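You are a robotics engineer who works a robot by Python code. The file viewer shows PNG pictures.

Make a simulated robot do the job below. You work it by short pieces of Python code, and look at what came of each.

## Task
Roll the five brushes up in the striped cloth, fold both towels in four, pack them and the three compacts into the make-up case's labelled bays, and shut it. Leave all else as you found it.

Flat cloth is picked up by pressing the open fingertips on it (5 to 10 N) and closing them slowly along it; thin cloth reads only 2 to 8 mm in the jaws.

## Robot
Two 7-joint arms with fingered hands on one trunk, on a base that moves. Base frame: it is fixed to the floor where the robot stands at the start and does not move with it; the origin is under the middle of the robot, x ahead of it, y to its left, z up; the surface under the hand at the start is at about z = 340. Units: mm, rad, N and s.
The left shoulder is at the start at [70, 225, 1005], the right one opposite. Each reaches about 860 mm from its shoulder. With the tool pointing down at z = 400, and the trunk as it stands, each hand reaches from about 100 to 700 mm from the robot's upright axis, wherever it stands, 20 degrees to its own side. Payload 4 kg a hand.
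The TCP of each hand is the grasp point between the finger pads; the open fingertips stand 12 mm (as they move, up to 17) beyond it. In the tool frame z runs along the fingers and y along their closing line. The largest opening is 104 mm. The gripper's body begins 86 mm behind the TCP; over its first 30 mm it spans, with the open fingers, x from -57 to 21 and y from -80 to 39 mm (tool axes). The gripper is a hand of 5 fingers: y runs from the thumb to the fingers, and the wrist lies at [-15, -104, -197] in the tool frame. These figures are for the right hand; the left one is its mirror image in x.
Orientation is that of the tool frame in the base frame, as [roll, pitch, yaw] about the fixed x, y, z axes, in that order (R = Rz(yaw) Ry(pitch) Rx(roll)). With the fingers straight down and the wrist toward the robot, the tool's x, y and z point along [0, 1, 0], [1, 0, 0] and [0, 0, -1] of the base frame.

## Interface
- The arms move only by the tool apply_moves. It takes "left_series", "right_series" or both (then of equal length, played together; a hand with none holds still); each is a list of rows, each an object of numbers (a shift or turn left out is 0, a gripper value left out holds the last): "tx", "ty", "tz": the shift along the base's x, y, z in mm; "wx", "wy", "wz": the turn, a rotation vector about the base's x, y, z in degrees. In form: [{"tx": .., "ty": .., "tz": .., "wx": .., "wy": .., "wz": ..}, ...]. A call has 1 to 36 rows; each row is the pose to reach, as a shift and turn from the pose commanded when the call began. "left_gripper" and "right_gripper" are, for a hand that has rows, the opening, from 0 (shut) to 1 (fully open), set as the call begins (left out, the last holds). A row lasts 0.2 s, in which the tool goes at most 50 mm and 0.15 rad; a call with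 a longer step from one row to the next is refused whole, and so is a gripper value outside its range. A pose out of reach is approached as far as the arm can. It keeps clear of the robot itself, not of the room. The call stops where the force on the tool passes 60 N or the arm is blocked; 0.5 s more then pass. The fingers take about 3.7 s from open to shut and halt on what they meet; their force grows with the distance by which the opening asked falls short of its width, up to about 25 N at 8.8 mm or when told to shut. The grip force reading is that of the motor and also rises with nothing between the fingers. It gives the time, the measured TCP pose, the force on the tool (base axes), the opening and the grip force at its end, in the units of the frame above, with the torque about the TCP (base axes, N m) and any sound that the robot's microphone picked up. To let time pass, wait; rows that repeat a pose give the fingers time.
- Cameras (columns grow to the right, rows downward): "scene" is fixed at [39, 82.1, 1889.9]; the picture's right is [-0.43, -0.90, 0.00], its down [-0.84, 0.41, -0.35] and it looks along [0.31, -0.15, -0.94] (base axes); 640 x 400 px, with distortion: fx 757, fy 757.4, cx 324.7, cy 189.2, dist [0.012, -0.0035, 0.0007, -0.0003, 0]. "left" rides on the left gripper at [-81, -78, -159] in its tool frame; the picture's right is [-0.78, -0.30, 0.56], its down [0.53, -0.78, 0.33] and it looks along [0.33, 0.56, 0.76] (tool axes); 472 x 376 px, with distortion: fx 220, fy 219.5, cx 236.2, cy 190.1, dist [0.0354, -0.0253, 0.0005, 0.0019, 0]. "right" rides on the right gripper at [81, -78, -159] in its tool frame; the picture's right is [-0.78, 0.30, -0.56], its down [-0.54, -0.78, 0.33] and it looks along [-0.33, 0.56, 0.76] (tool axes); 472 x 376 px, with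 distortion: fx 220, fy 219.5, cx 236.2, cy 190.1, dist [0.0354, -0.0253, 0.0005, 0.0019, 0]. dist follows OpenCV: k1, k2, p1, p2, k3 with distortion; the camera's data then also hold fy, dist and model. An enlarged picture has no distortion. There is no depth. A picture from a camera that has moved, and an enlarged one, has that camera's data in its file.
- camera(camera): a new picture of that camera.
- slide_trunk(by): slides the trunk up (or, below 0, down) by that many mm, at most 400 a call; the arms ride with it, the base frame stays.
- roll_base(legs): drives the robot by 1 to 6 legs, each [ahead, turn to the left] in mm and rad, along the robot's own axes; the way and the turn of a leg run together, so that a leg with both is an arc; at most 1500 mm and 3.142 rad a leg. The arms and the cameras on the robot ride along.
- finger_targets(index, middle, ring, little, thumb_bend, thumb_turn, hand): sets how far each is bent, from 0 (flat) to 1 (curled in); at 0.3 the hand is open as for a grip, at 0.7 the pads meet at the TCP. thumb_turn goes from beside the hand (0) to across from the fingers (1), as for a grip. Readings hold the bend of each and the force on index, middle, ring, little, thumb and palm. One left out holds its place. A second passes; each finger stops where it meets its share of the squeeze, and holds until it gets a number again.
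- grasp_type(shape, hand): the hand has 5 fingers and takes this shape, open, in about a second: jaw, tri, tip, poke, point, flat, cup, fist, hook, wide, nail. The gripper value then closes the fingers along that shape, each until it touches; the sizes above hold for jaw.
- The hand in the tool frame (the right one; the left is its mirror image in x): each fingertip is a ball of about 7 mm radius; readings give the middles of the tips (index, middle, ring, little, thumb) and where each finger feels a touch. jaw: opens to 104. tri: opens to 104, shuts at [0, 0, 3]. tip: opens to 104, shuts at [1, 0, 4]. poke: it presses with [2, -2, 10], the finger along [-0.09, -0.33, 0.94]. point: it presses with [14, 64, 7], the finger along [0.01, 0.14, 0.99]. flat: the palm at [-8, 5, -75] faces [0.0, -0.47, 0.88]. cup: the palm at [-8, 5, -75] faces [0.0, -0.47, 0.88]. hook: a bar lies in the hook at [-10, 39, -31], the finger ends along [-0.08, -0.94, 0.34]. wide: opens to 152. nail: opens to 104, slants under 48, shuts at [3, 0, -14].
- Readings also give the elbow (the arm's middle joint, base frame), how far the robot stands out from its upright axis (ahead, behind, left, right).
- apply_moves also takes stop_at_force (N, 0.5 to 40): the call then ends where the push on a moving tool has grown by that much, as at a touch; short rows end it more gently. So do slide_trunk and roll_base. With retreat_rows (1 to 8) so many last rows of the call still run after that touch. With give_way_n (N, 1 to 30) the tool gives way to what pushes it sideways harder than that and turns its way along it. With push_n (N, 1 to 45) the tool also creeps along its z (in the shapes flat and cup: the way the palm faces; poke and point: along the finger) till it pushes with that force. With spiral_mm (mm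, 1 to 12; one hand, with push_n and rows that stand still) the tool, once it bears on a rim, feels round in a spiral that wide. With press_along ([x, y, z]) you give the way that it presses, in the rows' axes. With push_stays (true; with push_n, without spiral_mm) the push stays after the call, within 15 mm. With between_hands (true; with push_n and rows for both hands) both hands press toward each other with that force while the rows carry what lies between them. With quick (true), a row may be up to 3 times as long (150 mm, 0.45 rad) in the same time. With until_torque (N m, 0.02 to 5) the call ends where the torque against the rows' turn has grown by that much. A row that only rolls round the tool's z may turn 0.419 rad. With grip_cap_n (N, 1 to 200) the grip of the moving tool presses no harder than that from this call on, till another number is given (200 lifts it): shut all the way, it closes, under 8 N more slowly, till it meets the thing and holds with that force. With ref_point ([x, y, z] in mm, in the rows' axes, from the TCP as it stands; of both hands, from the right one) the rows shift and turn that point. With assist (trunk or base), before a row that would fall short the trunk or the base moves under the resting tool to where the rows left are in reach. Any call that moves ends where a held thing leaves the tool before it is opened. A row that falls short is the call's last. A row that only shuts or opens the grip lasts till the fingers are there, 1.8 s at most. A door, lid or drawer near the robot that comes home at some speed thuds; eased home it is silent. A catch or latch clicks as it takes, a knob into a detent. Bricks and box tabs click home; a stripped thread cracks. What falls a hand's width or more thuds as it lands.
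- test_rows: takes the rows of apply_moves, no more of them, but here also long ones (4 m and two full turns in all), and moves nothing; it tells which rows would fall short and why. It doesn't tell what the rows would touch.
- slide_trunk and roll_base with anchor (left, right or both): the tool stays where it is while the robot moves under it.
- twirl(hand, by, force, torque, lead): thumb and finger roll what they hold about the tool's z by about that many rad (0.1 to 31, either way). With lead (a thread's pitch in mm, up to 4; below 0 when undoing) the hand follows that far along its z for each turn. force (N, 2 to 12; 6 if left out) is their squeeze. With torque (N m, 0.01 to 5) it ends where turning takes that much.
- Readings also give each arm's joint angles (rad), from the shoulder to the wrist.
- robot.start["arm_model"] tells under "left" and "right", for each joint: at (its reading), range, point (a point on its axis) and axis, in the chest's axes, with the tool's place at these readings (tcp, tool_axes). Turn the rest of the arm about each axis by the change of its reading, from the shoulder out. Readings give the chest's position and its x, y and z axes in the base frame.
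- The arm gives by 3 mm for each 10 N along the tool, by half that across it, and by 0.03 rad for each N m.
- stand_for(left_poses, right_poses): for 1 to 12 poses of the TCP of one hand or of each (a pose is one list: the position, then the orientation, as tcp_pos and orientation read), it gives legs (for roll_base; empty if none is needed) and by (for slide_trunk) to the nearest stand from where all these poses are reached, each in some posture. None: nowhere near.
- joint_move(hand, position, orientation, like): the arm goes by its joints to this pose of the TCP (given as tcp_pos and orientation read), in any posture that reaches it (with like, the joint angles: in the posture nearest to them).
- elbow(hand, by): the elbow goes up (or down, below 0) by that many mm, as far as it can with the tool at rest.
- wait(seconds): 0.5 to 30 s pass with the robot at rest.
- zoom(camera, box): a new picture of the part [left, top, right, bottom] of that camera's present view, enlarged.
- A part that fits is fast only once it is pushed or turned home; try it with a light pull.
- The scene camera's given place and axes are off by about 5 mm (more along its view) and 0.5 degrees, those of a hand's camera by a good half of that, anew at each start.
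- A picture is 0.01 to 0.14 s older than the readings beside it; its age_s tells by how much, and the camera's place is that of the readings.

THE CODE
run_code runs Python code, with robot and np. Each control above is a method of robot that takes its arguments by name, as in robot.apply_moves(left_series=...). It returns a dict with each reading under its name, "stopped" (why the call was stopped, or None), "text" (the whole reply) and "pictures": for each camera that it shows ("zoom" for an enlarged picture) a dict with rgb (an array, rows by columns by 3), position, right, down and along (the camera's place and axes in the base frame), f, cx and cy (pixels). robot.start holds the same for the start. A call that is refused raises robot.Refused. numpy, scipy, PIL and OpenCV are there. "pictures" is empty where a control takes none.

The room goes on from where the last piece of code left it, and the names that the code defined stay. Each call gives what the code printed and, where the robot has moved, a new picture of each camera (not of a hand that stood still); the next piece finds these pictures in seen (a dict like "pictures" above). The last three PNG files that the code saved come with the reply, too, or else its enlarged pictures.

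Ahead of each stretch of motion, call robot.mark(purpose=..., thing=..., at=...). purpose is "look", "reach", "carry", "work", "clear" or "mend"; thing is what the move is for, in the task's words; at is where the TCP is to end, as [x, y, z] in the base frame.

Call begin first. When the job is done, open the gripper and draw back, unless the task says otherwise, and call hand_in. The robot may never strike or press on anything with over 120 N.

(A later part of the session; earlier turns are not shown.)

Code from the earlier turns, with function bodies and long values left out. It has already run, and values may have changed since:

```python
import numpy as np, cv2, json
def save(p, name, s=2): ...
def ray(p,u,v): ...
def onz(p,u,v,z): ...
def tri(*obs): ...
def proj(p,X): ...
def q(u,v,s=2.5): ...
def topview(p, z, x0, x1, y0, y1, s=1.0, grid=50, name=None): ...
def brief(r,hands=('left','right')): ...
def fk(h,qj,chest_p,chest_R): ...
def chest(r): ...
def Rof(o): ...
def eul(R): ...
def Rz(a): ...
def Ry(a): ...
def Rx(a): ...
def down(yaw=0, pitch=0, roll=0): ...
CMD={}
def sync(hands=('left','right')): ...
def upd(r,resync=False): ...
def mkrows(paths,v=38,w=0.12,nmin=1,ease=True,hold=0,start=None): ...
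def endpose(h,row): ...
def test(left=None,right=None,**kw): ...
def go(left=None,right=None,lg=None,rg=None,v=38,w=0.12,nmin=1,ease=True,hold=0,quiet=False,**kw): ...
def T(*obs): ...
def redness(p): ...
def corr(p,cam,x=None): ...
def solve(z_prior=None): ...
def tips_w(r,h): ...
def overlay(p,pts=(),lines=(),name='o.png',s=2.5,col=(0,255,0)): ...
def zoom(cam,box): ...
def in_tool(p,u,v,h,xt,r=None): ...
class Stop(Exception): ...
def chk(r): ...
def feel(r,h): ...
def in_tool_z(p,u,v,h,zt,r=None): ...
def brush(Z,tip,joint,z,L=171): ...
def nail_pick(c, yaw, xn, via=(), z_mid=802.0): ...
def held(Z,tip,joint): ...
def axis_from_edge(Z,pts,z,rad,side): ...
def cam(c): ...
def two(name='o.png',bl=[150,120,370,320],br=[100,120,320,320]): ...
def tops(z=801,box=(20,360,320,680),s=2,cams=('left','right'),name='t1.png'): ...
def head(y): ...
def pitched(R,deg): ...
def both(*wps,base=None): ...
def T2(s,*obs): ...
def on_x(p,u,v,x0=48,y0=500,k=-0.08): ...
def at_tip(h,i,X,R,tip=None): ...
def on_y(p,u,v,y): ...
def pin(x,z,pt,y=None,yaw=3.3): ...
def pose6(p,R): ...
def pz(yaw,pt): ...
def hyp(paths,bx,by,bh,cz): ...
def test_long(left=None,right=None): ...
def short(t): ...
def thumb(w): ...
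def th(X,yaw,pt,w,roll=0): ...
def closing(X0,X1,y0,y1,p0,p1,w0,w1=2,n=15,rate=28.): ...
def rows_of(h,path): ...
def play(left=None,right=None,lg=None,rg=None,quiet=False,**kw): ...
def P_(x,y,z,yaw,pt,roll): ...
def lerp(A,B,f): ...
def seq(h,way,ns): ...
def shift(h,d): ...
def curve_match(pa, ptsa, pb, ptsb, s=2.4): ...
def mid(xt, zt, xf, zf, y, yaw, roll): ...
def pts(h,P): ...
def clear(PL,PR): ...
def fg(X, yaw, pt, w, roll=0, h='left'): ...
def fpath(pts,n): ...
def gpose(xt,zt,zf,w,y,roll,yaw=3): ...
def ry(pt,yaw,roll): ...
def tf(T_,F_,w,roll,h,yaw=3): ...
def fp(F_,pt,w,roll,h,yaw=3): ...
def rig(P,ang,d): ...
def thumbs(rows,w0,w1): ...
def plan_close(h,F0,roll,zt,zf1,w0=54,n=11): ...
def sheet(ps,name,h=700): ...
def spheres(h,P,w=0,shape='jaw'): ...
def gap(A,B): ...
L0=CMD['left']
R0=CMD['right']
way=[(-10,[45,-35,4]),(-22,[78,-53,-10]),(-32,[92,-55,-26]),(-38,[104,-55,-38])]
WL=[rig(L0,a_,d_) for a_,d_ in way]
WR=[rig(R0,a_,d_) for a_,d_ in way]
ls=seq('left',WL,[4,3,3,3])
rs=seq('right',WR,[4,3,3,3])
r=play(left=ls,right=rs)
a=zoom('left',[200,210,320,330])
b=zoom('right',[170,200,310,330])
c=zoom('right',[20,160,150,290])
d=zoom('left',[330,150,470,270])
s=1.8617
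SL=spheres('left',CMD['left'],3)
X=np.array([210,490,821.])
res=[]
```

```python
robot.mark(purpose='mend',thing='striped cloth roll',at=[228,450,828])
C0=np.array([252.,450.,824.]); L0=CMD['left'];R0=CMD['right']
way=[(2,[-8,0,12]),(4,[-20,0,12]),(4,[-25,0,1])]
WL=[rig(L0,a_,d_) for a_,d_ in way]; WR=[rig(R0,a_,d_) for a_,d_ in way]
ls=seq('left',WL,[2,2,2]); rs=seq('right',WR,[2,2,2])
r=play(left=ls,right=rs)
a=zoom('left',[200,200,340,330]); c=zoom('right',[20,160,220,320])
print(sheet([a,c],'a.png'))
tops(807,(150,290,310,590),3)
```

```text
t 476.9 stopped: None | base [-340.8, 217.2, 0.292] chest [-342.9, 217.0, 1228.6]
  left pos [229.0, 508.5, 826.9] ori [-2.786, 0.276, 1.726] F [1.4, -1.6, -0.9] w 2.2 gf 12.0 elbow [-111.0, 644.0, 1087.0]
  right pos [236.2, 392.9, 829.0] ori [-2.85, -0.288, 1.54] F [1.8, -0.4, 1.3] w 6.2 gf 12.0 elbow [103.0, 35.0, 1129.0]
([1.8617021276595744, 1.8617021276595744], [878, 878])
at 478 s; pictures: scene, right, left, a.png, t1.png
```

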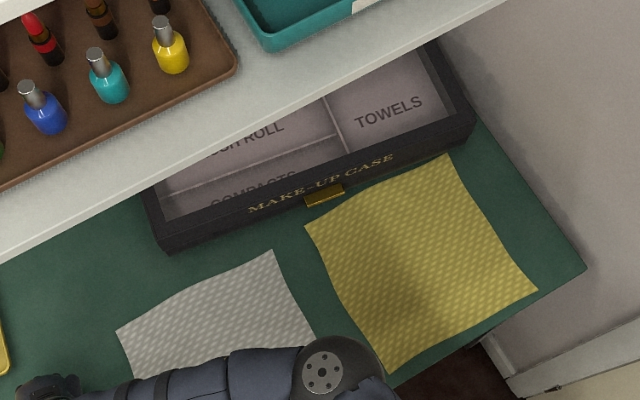

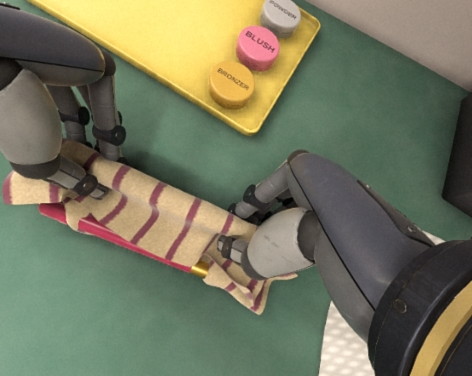

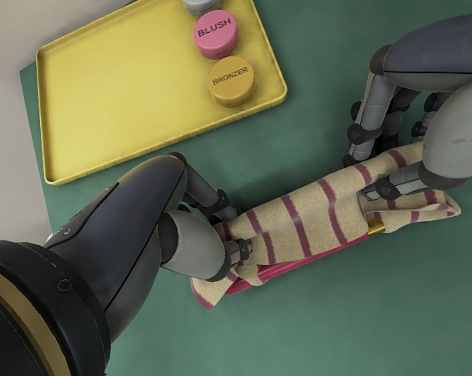

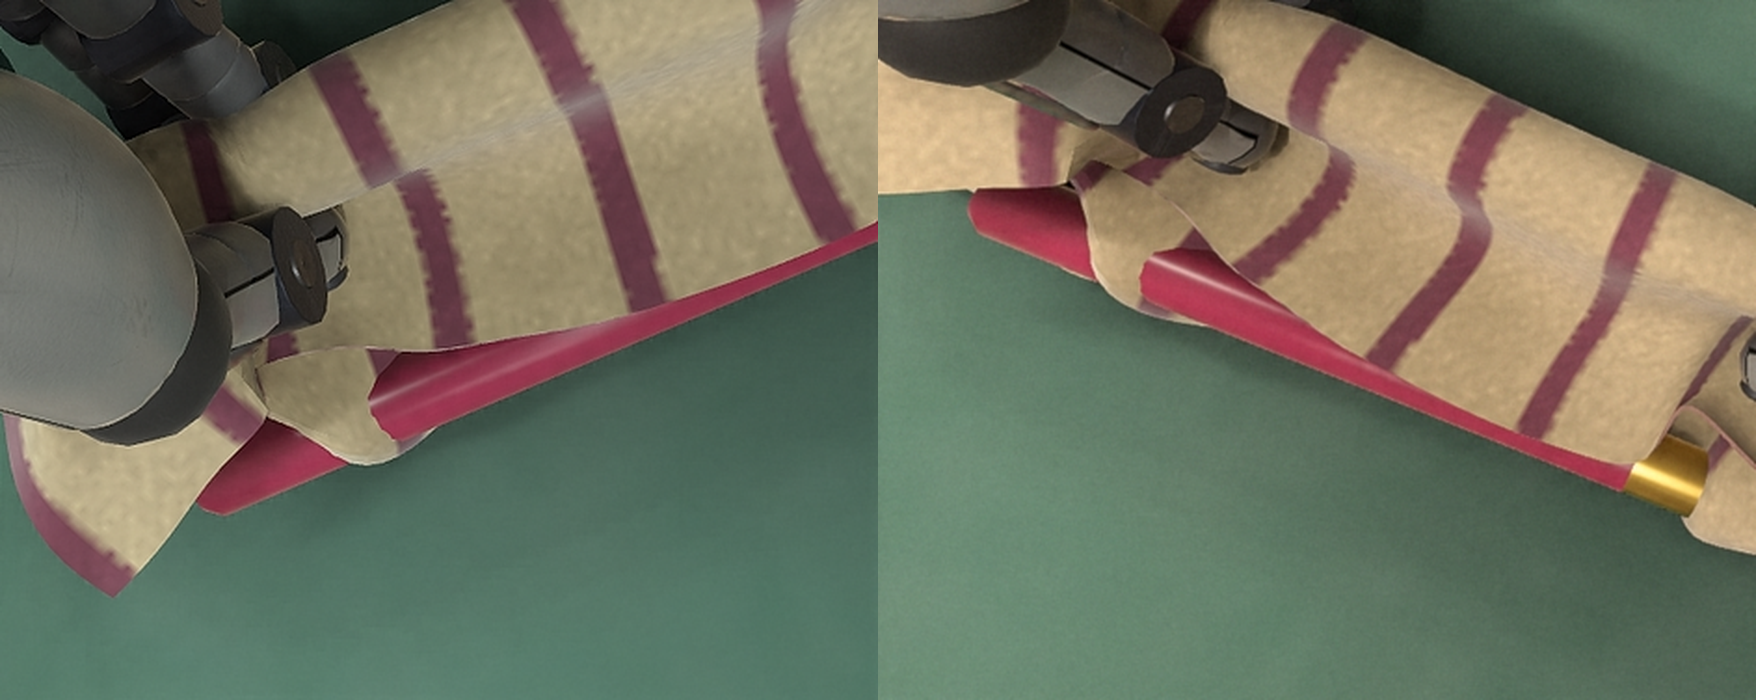

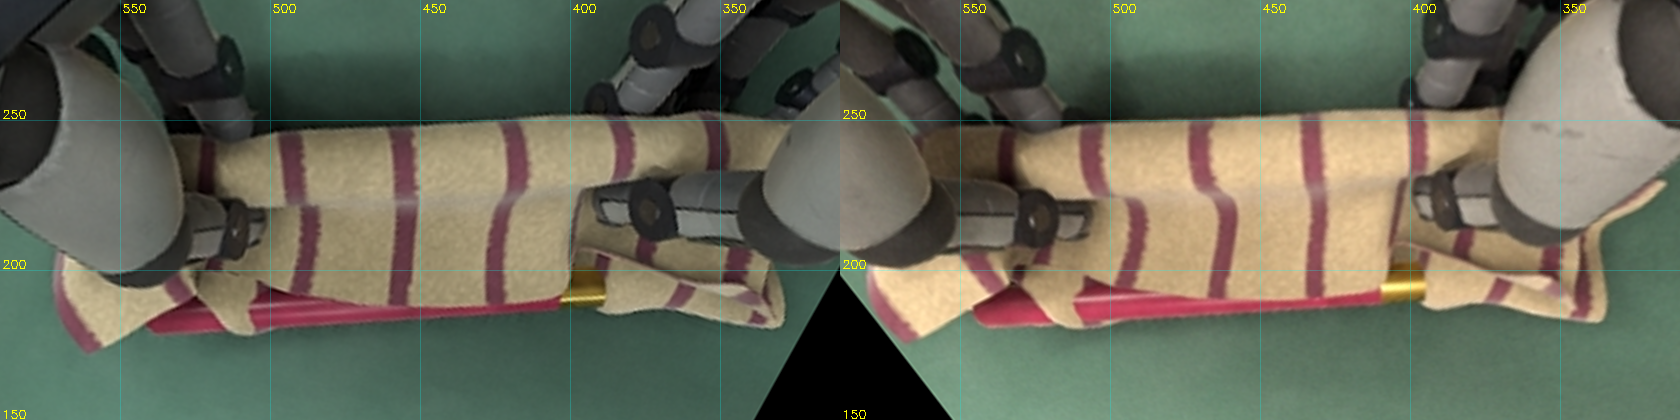

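```python
C0=np.array([227.,450.,825.]); L0=CMD['left'];R0=CMD['right']
L1=rig(L0,17,[0,0,-1]); R1=rig(R0,17,[0,0,-1])
print(L1[0],R1[0],np.degrees(np.arcsin(L1[1][0,2])))
SL=spheres('left',L1,3)
X=np.array([188,490,821.]);res=[]
for yaw in range(-20,50,10):
    for pt in range(10,50,5):
      for ro in range(0,50,5):
        for w in (50,70,85):
          P=th(X,yaw,pt,w,ro); S=spheres('right',P,w); far=np.linalg.norm(S[:,:3]-X,axis=1)>5
          g3=(S[far,2]-S[far,3]).min()-800
          res.append((min(gap(S[far],SL),g3+6),gap(S[far],SL),g3,yaw,pt,ro,w))
for x in sorted(res,reverse=True)[:14]: print(np.round(x,1))
for x in res:
    if x[3]==0 and x[6]==70 and x[4] in (25,35) and x[5] in (20,30,40): print(np.round(x,1))
```

```text
[227.3 508.5 826.8] [234.7 392.9 829.4] -1.7384478321045964
[25.8 26.4 19.8  0.  30.  30.  85. ]
[ 25.5  26.7  19.5 -10.   25.   40.   70. ]
[ 25.4  25.4  19.5 -10.   25.   40.   85. ]
[25.4 25.4 19.4  0.  35.  25.  85. ]
[25.4 26.9 19.4  0.  30.  35.  85. ]
[ 25.4  25.8  19.4 -10.   30.   35.   50. ]
[25.4 25.5 19.4  0.  30.  35.  70. ]
[25.1 26.9 19.1  0.  35.  30.  85. ]
[25.1 26.2 19.1  0.  35.  30.  70. ]
[ 25.1  26.4  19.1 -10.   35.   30.   50. ]
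[24.9 27.3 18.9  0.  25.  45.  85. ]
[ 24.9  27.3  18.9 -10.   25.   45.   85. ]
[ 24.9  26.9  18.9 -20.   25.   45.   85. ]
[ 24.9  27.1  18.9 -10.   30.   40.   50. ]
[ 6.5  6.5 21.2  0.  25.  20.  70. ]
[19.5 19.5 20.5  0.  25.  30.  70. ]
[24.4 24.4 19.5  0.  25.  40.  70. ]
[18.7 18.7 19.7  0.  35.  20.  70. ]
[25.1 26.2 19.1  0.  35.  30.  70. ]
[24.2 27.7 18.2  0.  35.  40.  70. ]
at 478 s; pictures: none, as the robot has not moved
```

```python
ls=seq('left',[L1],[3]); rs=seq('right',[R1],[3])
tp=R1[0]+R1[1]@np.array([0,-6/2-7.3,2.5]); print(tp)
keys=[(tp,0,-1,17),(tp+[-1,0,0],0,0,17),(tp+[-8,3,12],0,6,19),(tp+[-22,25,26],0,18,25),(np.array([192,465,852]),0,29,30),(np.array([188,488,840]),0,32,30)]
ns=[3,2,3,3,3]; rows=[];i=0;ws=[]
for k in range(len(ns)):
    A,B=keys[k],keys[k+1]
    for j in range(ns[k]):
        f=(j+1)/ns[k]; i+=1; w=min(70,6+5.6*i); ws.append(w)
        X=A[0]*(1-f)+B[0]*f
        P=th(X,3*(1-min(1,i/8)),A[2]*(1-f)+B[2]*f,w,A[3]*(1-f)+B[3]*f); rows.append(P)
print([round(gap(spheres('right',P,w),SL)) for P,w in zip(rows,ws)])
print(test_long(ls+[L1]*len(rows),rs+rows))
print([np.round((P[0]+P[1]@np.array([0,w/2+7.3,4])),0).tolist() for P,w in zip(rows,ws)])
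```

```text
[224.4 393.1 826.8]
[6, 5, 5, 5, 7, 9, 12, 17, 18, 22, 30, 26, 21, 16]
every row is in reach
[[251.0, 395.0, 826.0], [256.0, 395.0, 826.0], [261.0, 395.0, 826.0], [263.0, 395.0, 834.0], [265.0, 396.0, 843.0], [266.0, 401.0, 851.0], [266.0, 406.0, 861.0], [265.0, 410.0, 870.0], [266.0, 422.0, 875.0], [266.0, 434.0, 881.0], [265.0, 445.0, 886.0], [265.0, 452.0, 884.0], [263.0, 459.0, 881.0], [261.0, 466.0, 878.0]]
at 480 s; pictures: scene
```

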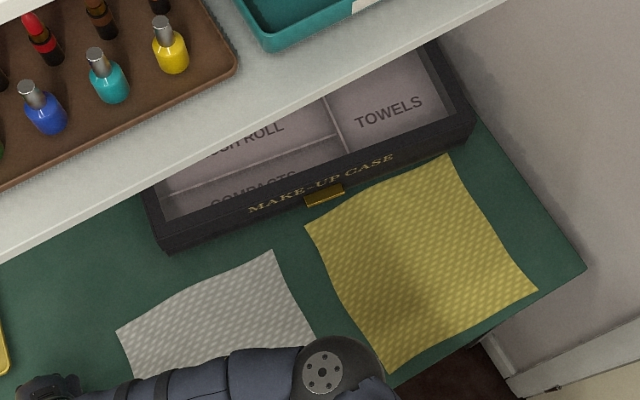

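```python
robot.mark(purpose='mend',thing='pink brush',at=[float(v) for v in rows[-1][0]])
r=play(left=ls,right=rs,quiet=True)
r=play(right=rows,rg=70/104)
feel(r,'left')
a=zoom('left',[200,170,400,330]); c=zoom('right',[130,190,290,320])
print(sheet([a,c],'a.png'))
tops(807,(150,290,310,590),3)
```

```text
t 485.0 stopped: None | base [-340.9, 217.2, 0.292] chest [-343.2, 216.5, 1229.9]
  right pos [222.6, 475.0, 862.1] ori [2.584, -0.527, 1.576] F [-0.6, -3.0, 1.1] w 70.2 gf 0.1 elbow [58.0, 117.0, 1065.0]
  forces [5.3, 0.1, 0.0, 0.0, 1.1, 0.0] touch [[-7.5, 1.9, -15.2], None, None, None, [-1.1, -11.9, -15.5]] w 2.2 gf 12.4
([1.8617021276595744, 1.8617021276595744], [878, 878])
at 485 s; pictures: scene, right, left, a.png, t1.png
```

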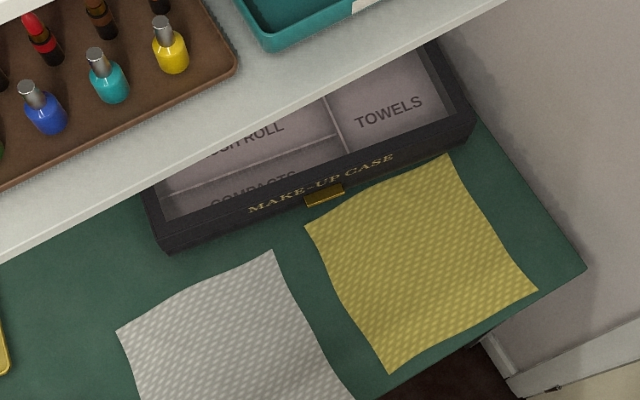

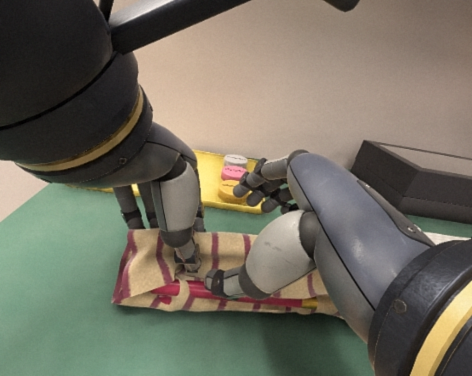

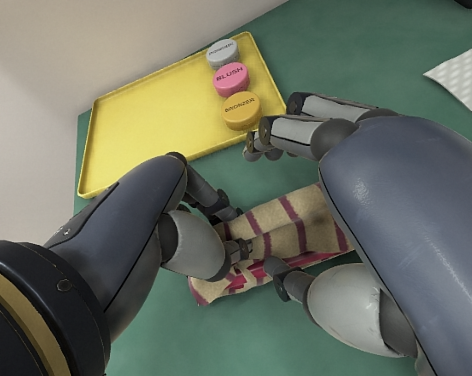

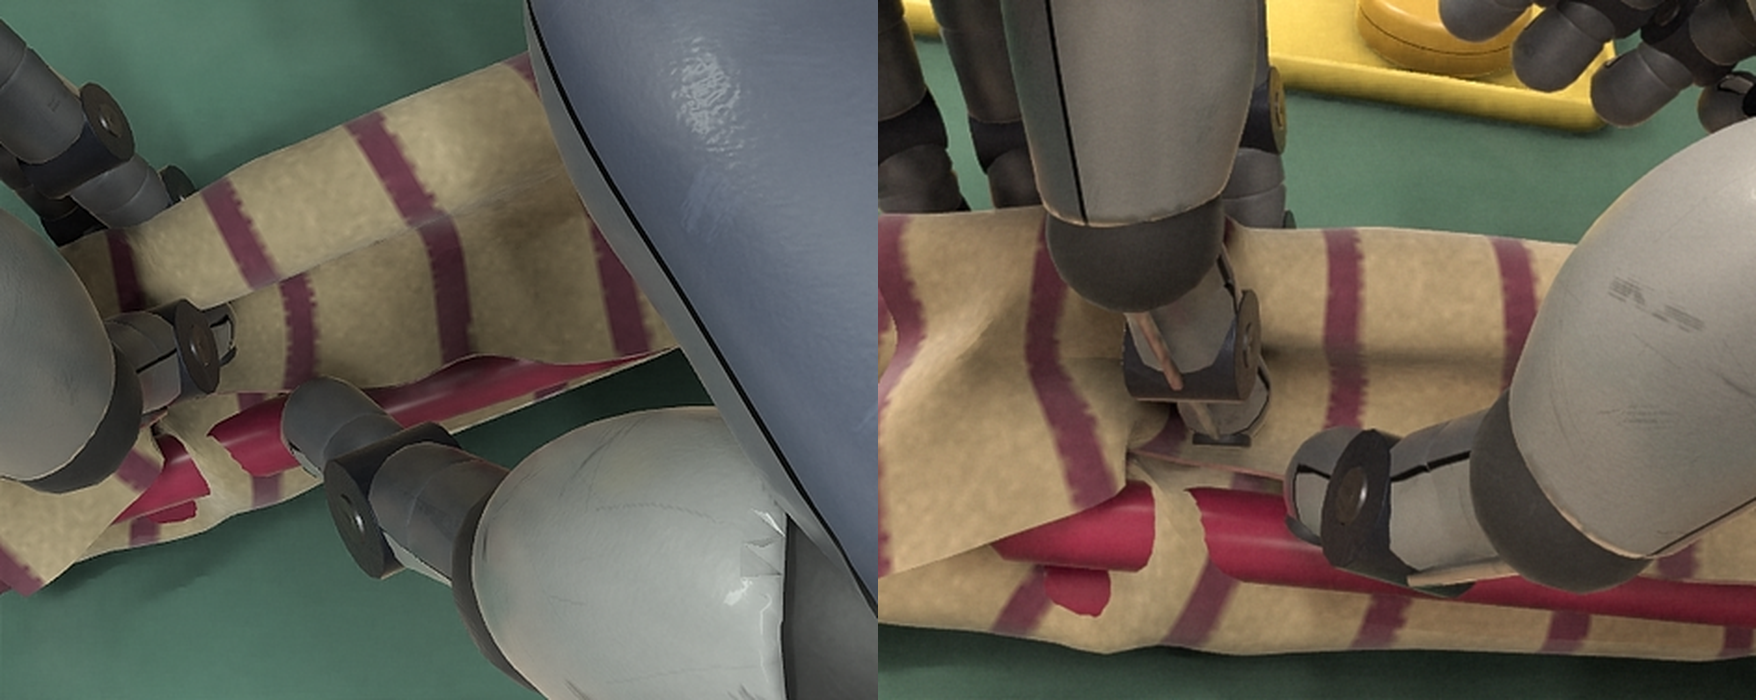

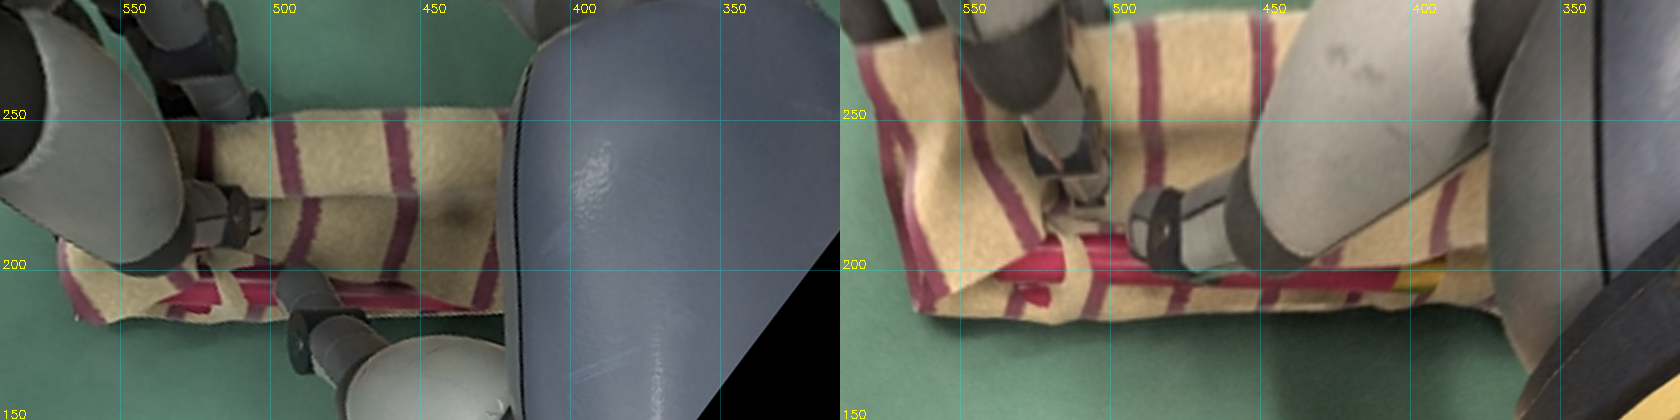

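```python
a=zoom('right',[145,265,225,320]); b=zoom('right',[250,280,340,325]); c=zoom('left',[215,250,285,305]); d=zoom('left',[285,235,365,285])
print(sheet([a,b],'a.png'),sheet([c,d],'b.png'))
print(a['position'],c['position'])
```

```text
([1.8617021276595744, 1.8617021276595744], [878, 878]) ([1.8617021276595744, 1.8617021276595744], [878, 878])
[ 71.5 496.5 982. ] [ 159.1  471.5 1010.8]
at 485 s; pictures: a.png, b.png
```

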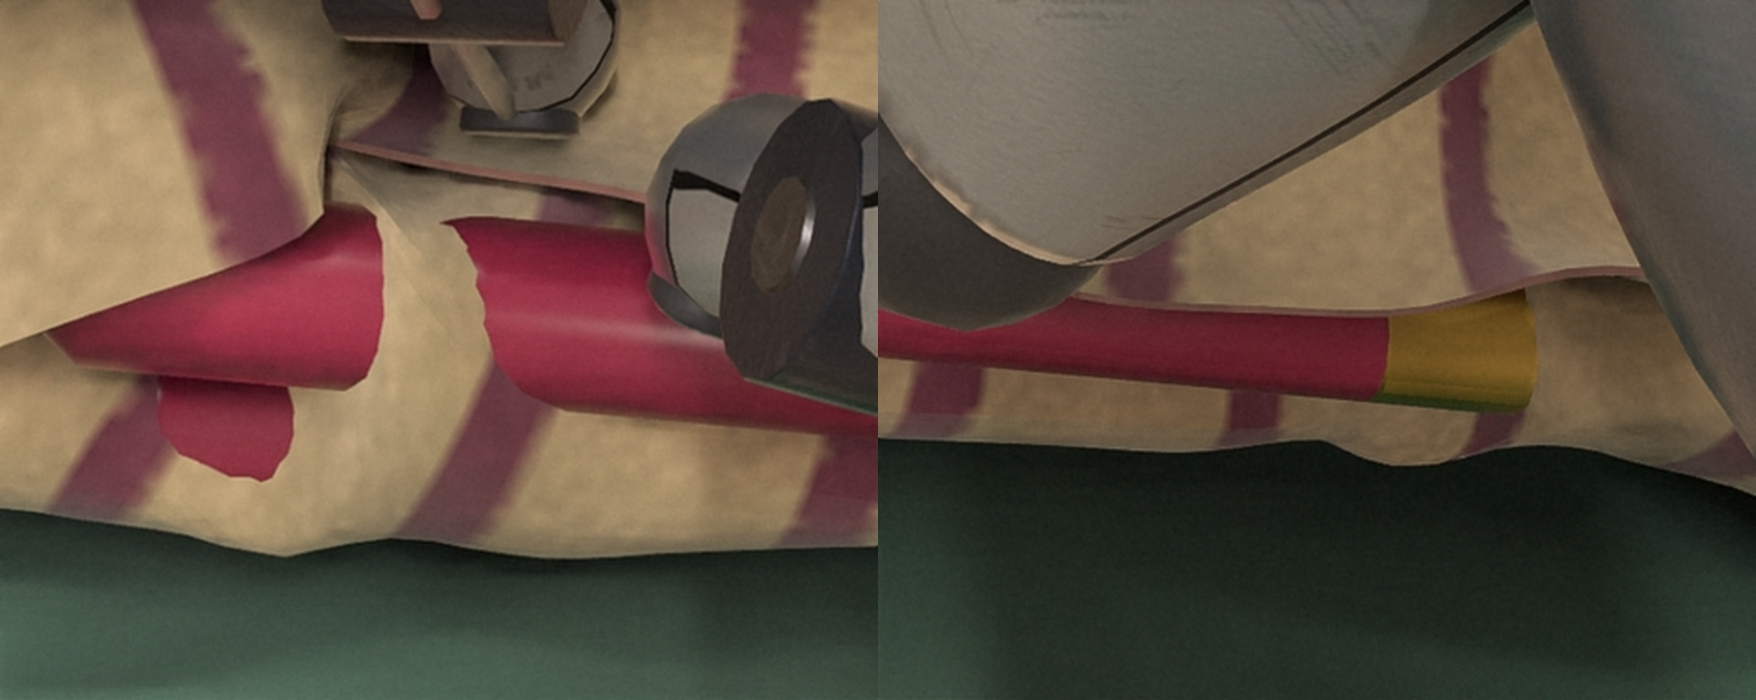

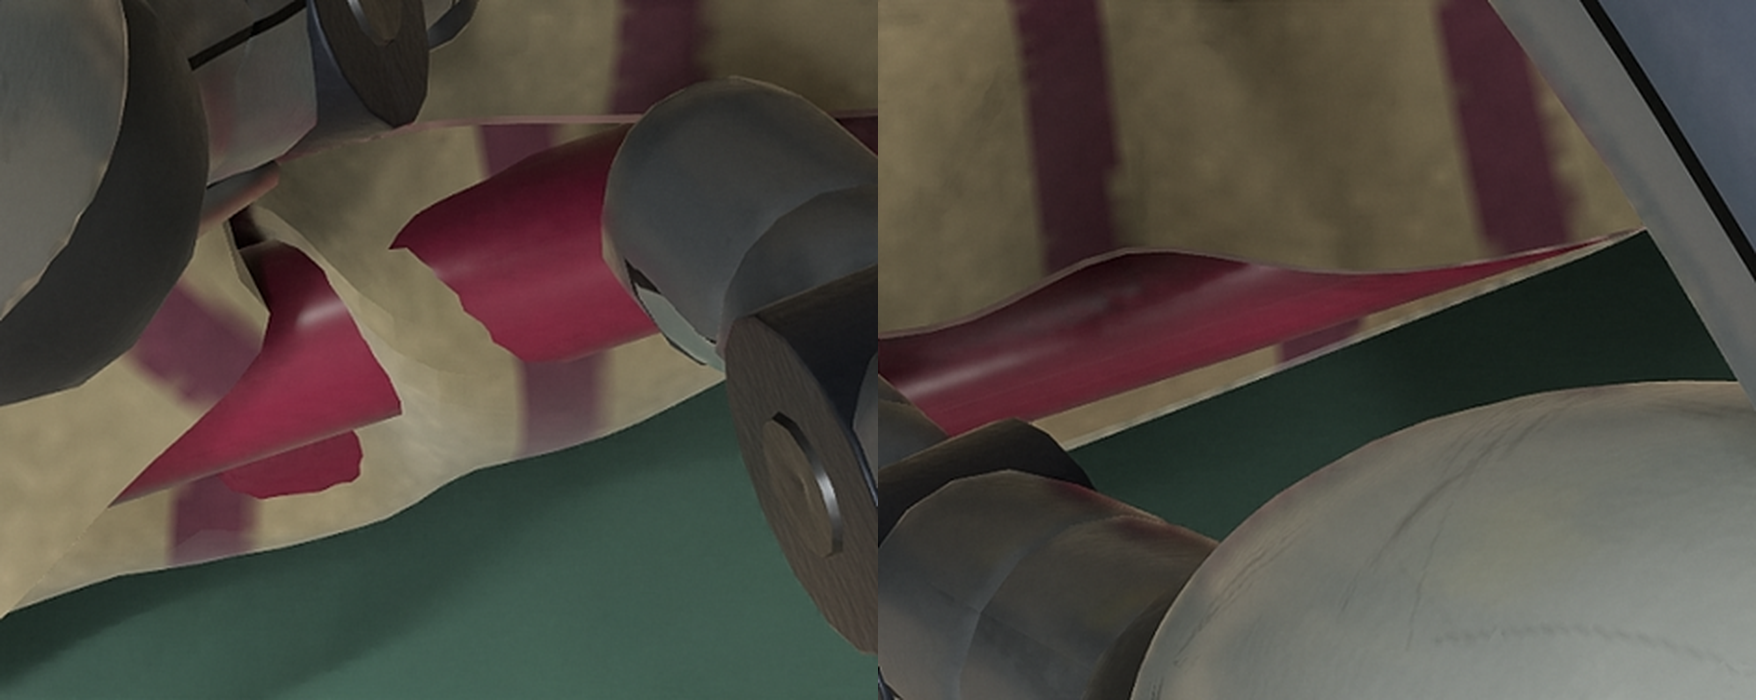

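```python
L0=CMD['left']
Lw=[(L0[0]+[-15,30,5],L0[1]),(L0[0]+[-48,58,5],L0[1]),(L0[0]+[-60,67,0],L0[1])]
Rw=[th([165,470,858],0,33,70,26),th([122,440,860],0,33,70,16),th([105,425,850],0,33,70,10)]
ls=seq('left',Lw,[3,3,3]); rs=seq('right',Rw,[3,3,3])
print([round(gap(spheres('left',A,3),spheres('right',B,70))) for A,B in zip(ls,rs)]); print(test_long(ls,rs))
robot.mark(purpose='mend',thing='striped cloth roll',at=[float(v) for v in ls[-1][0]])
r=play(left=ls,right=rs)
feel(r,'left')
a=zoom('left',[180,130,420,330]); c=zoom('right',[60,130,320,330])
print(sheet([a,c],'a.png'))
tops(815,(90,230,370,650),3)
```

```text
[30, 43, 51, 56, 63, 70, 73, 77, 81]
every row is in reach
t 487.4 stopped: None | base [-340.9, 217.2, 0.292] chest [-343.1, 216.9, 1229.2]
  left pos [167.7, 575.5, 826.7] ori [-3.089, 0.298, 1.64] F [1.2, -4.2, -0.1] w 2.2 gf 11.4 elbow [-222.0, 725.0, 1085.0]
  right pos [139.2, 420.3, 875.1] ori [2.566, -0.175, 1.577] F [0.4, -0.2, 1.7] w 70.2 gf 0.0 elbow [63.0, 114.0, 1072.0]
  forces [2.9, 0.0, 0.0, 0.0, 0.6, 0.0] touch [[-9.4, 3.1, -13.3], None, None, None, [-2.6, -11.0, -15.2]] w 2.2 gf 11.4
([1.8617021276595744, 1.8617021276595744], [878, 878])
at 488 s; pictures: scene, right, left, a.png, t1.png
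```

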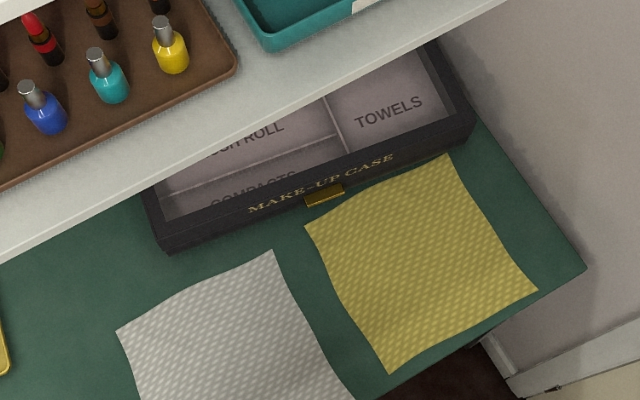

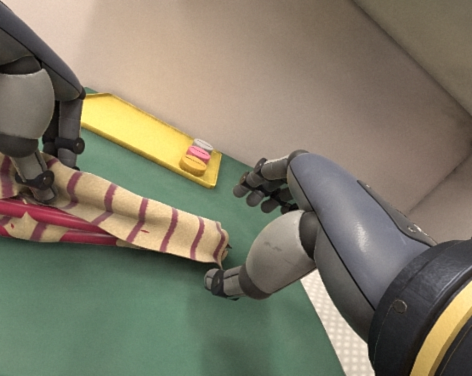

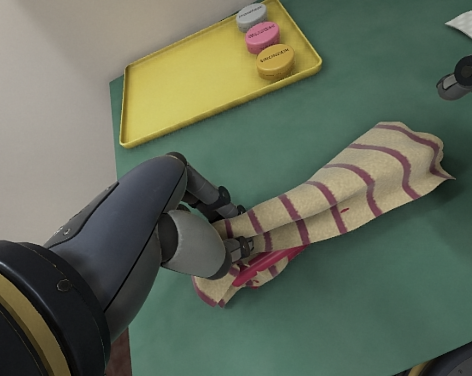

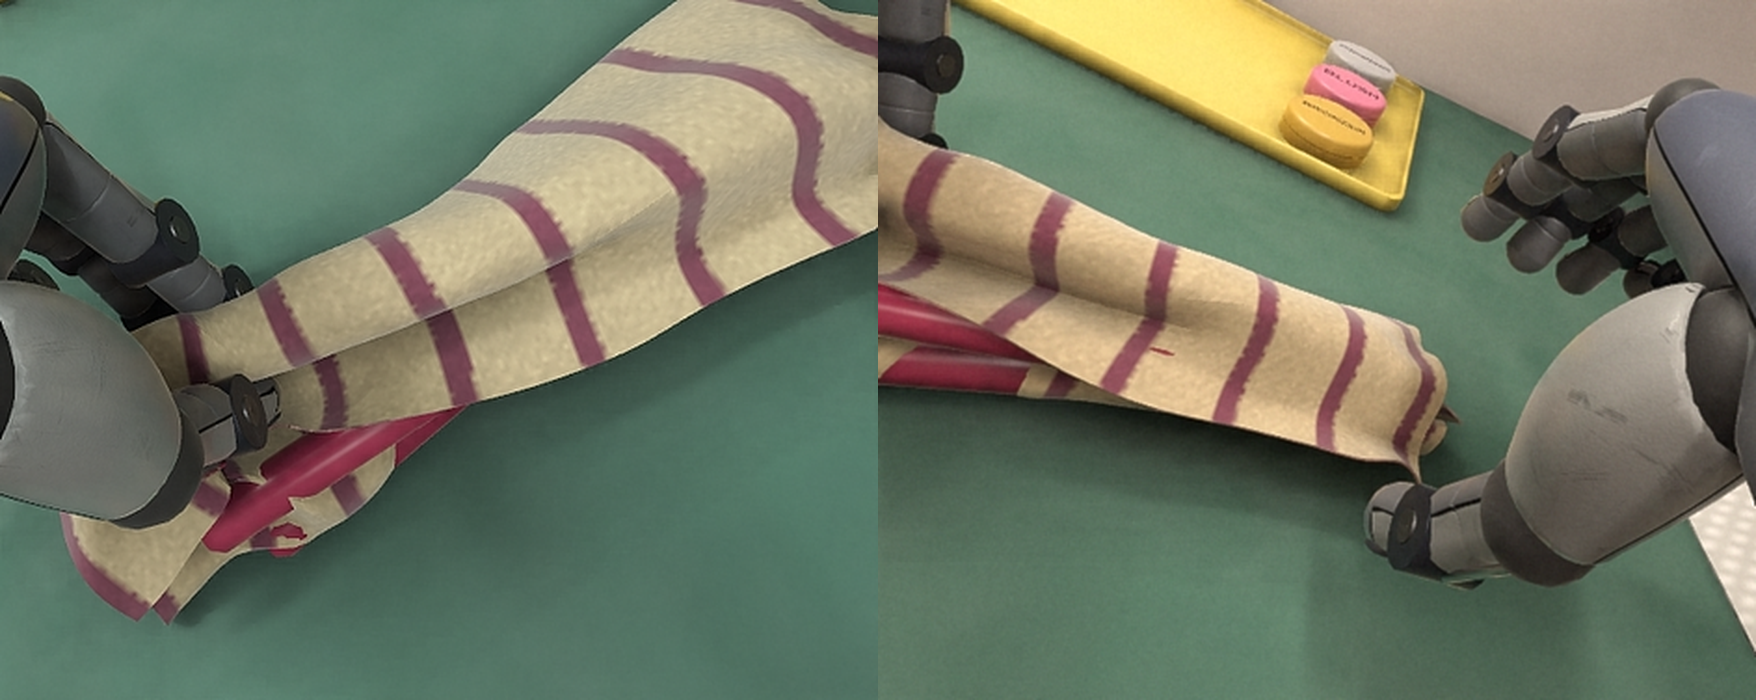

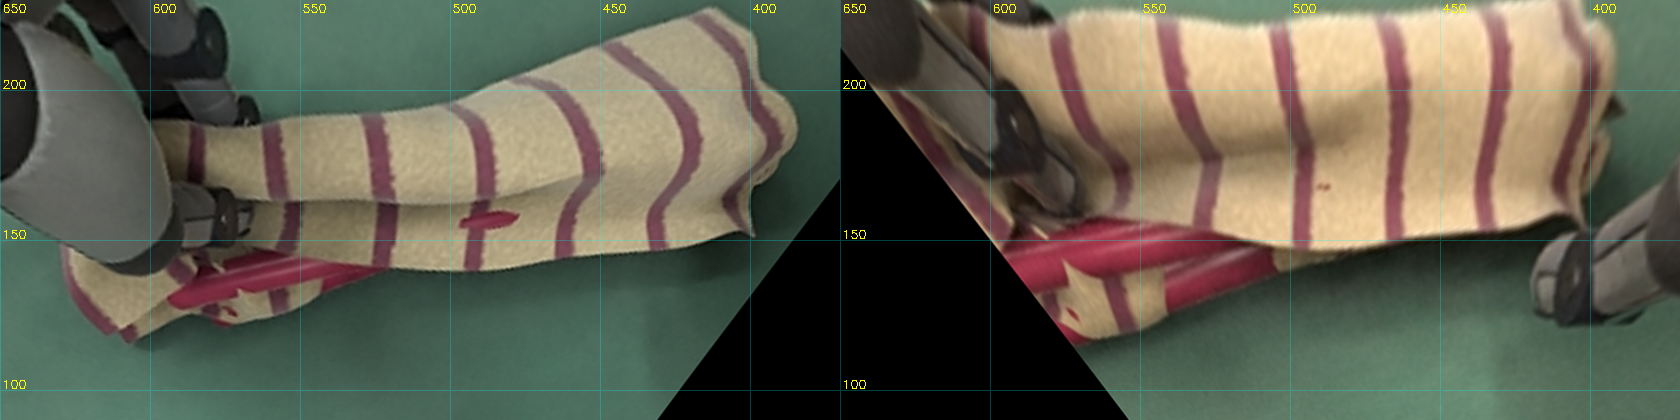

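```python
L0=CMD['left']
tp=L0[0]+L0[1]@np.array([0,-2/2-7.3,2.5]); print(tp)
def keyrows(keys,ns,w0,w1,mode='th',h='left'):
    rows=[];ws=[];i=0
    for k in range(len(ns)):
        A,B=keys[k],keys[k+1]
        for j in range(ns[k]):
            f=(j+1)/ns[k]; i+=1; w=w0+np.clip(w1-w0,-5.6*i,5.6*i); ws.append(w)
            X=np.array(A[0],float)*(1-f)+np.array(B[0],float)*f; y_,p_,r_=[A[m]*(1-f)+B[m]*f for m in (1,2,3)]
            rows.append(th(X,y_,p_,w,r_) if mode=='th' else fg(X,y_,p_,w,r_,h))
    return rows,ws
keys=[(tp,3,-2,-17),(tp+[-1,0,1],3,-1,-17),(tp+[-8,0,14],2,6,-17),(tp+[-30,12,32],0,20,-14),([100,603,855],0,33,-10)]
rows,ws=keyrows(keys,[4,2,3,3],2,66)
print(test_long(rows,None),[round(gap(spheres('left',A,w),spheres('right',CMD['right'],70))) for A,w in zip(rows,ws)])
robot.mark(purpose='mend',thing='striped cloth roll',at=[float(v) for v in rows[-1][0]])
r=play(left=rows,lg=66/104)
a=zoom('left',[180,130,440,330]); c=zoom('right',[0,130,260,330])
print(sheet([a,c],'a.png'))
tops(815,(90,250,370,650),3)
```

```text
[159.  574.3 824.8]
every row is in reach [80, 82, 83, 85, 76, 67, 53, 41, 30, 19, 12, 11]
t 491.4 stopped: None | base [-340.9, 217.2, 0.292] chest [-343.2, 217.0, 1229.2]
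  left pos [132.4, 607.2, 879.4] ori [2.566, 0.176, 1.574] F [1.5, -3.5, 0.9] w 64.9 gf 0.0 elbow [-359.0, 717.9, 1033.0]
([1.8617021276595744, 1.8617021276595744], [878, 878])
at 491 s; pictures: scene, left, a.png, t1.png
```

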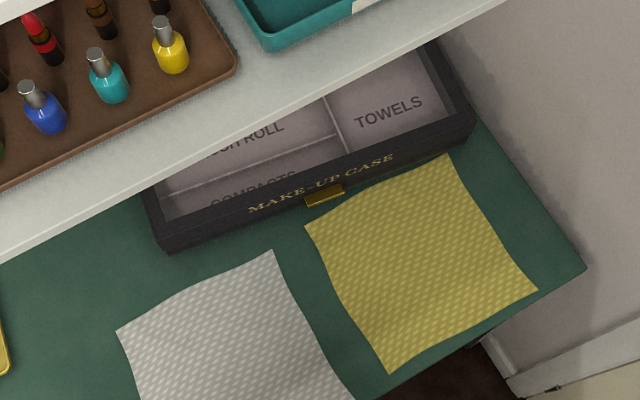

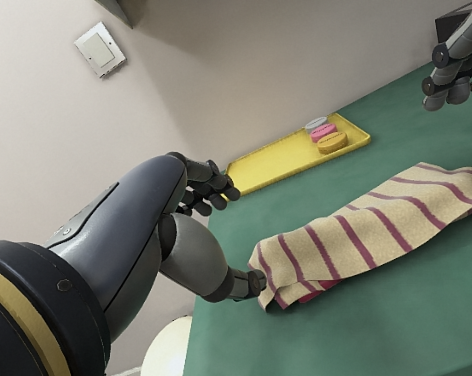

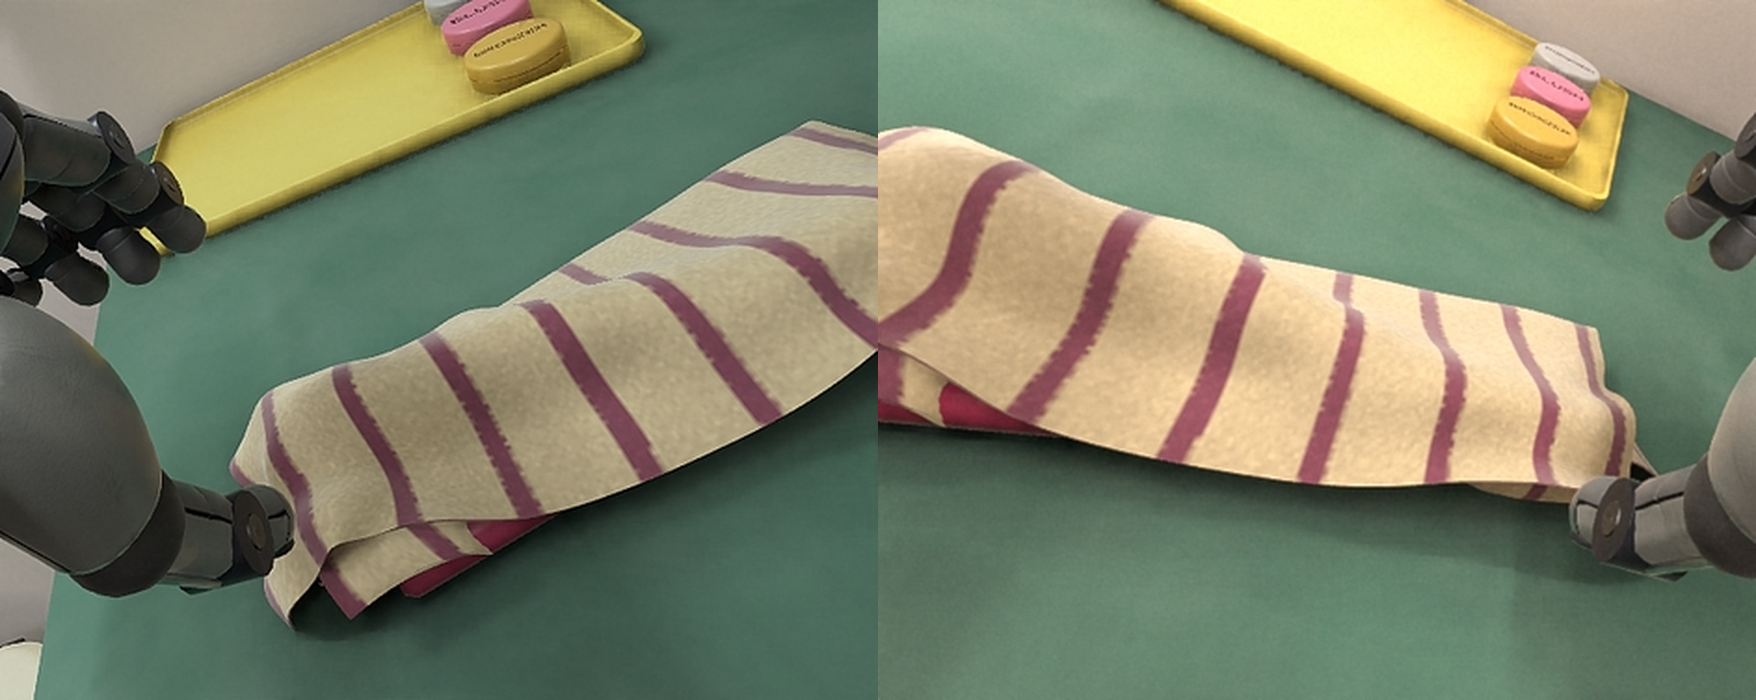

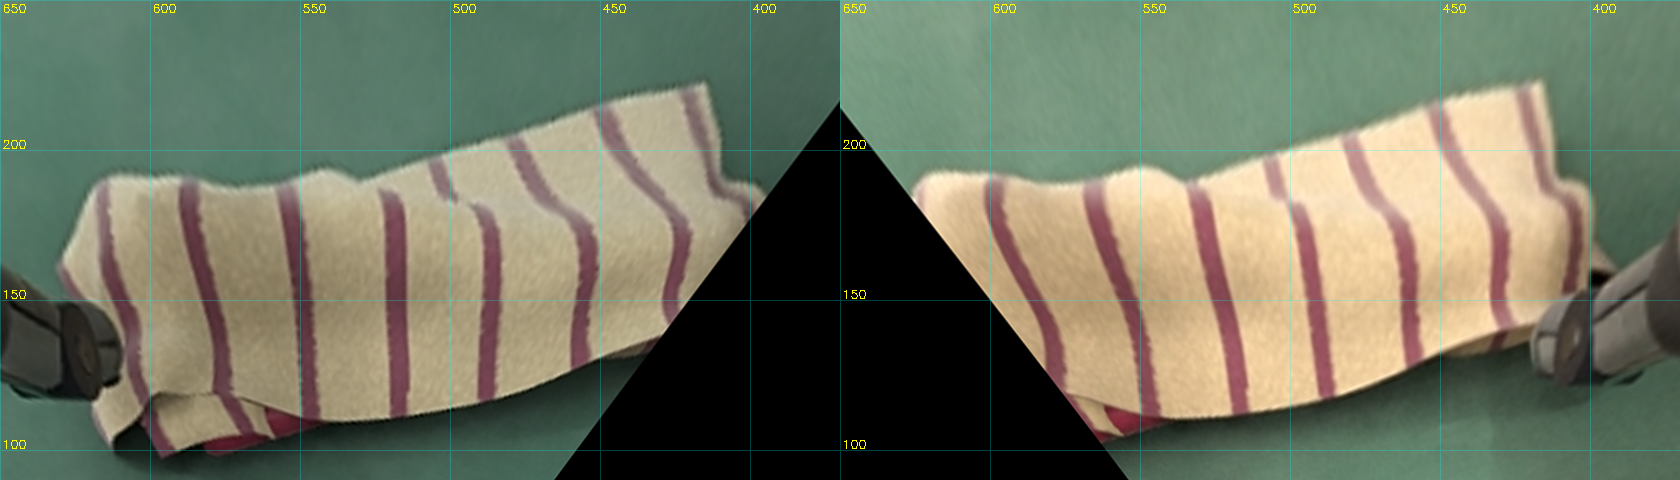

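```python
s=1.8617
for nm,(u1,v1,u2,v2) in {'s555':(532,517,1025,422),'s520':(652,477,1172,461),'s490':(770,421,1310,483)}.items():
    print(nm,T2(s,(a,u1,v1),(c,u2-878,v2)))
a2=zoom('left',[240,250,350,330]); c2=zoom('right',[110,220,250,320])
a3=zoom('left',[370,140,472,270]); 
print(sheet([a2,c2],'a.png'))
pl=cam('left');pr=cam('right');save(pl,'b.png',2);save(pr,'c.png',2)
```

```text
s555 (array([114.3, 546.4, 810.1]), [0.3, 0.3])
s520 (array([115.6, 516.6, 810. ]), [0.4, 0.4])
s490 (array([120.8, 486.9, 810.1]), [0.3, 0.3])
([1.8617021276595744, 1.8617021276595744], [878, 878])
at 491 s; pictures: a.png, b.png, c.png
```

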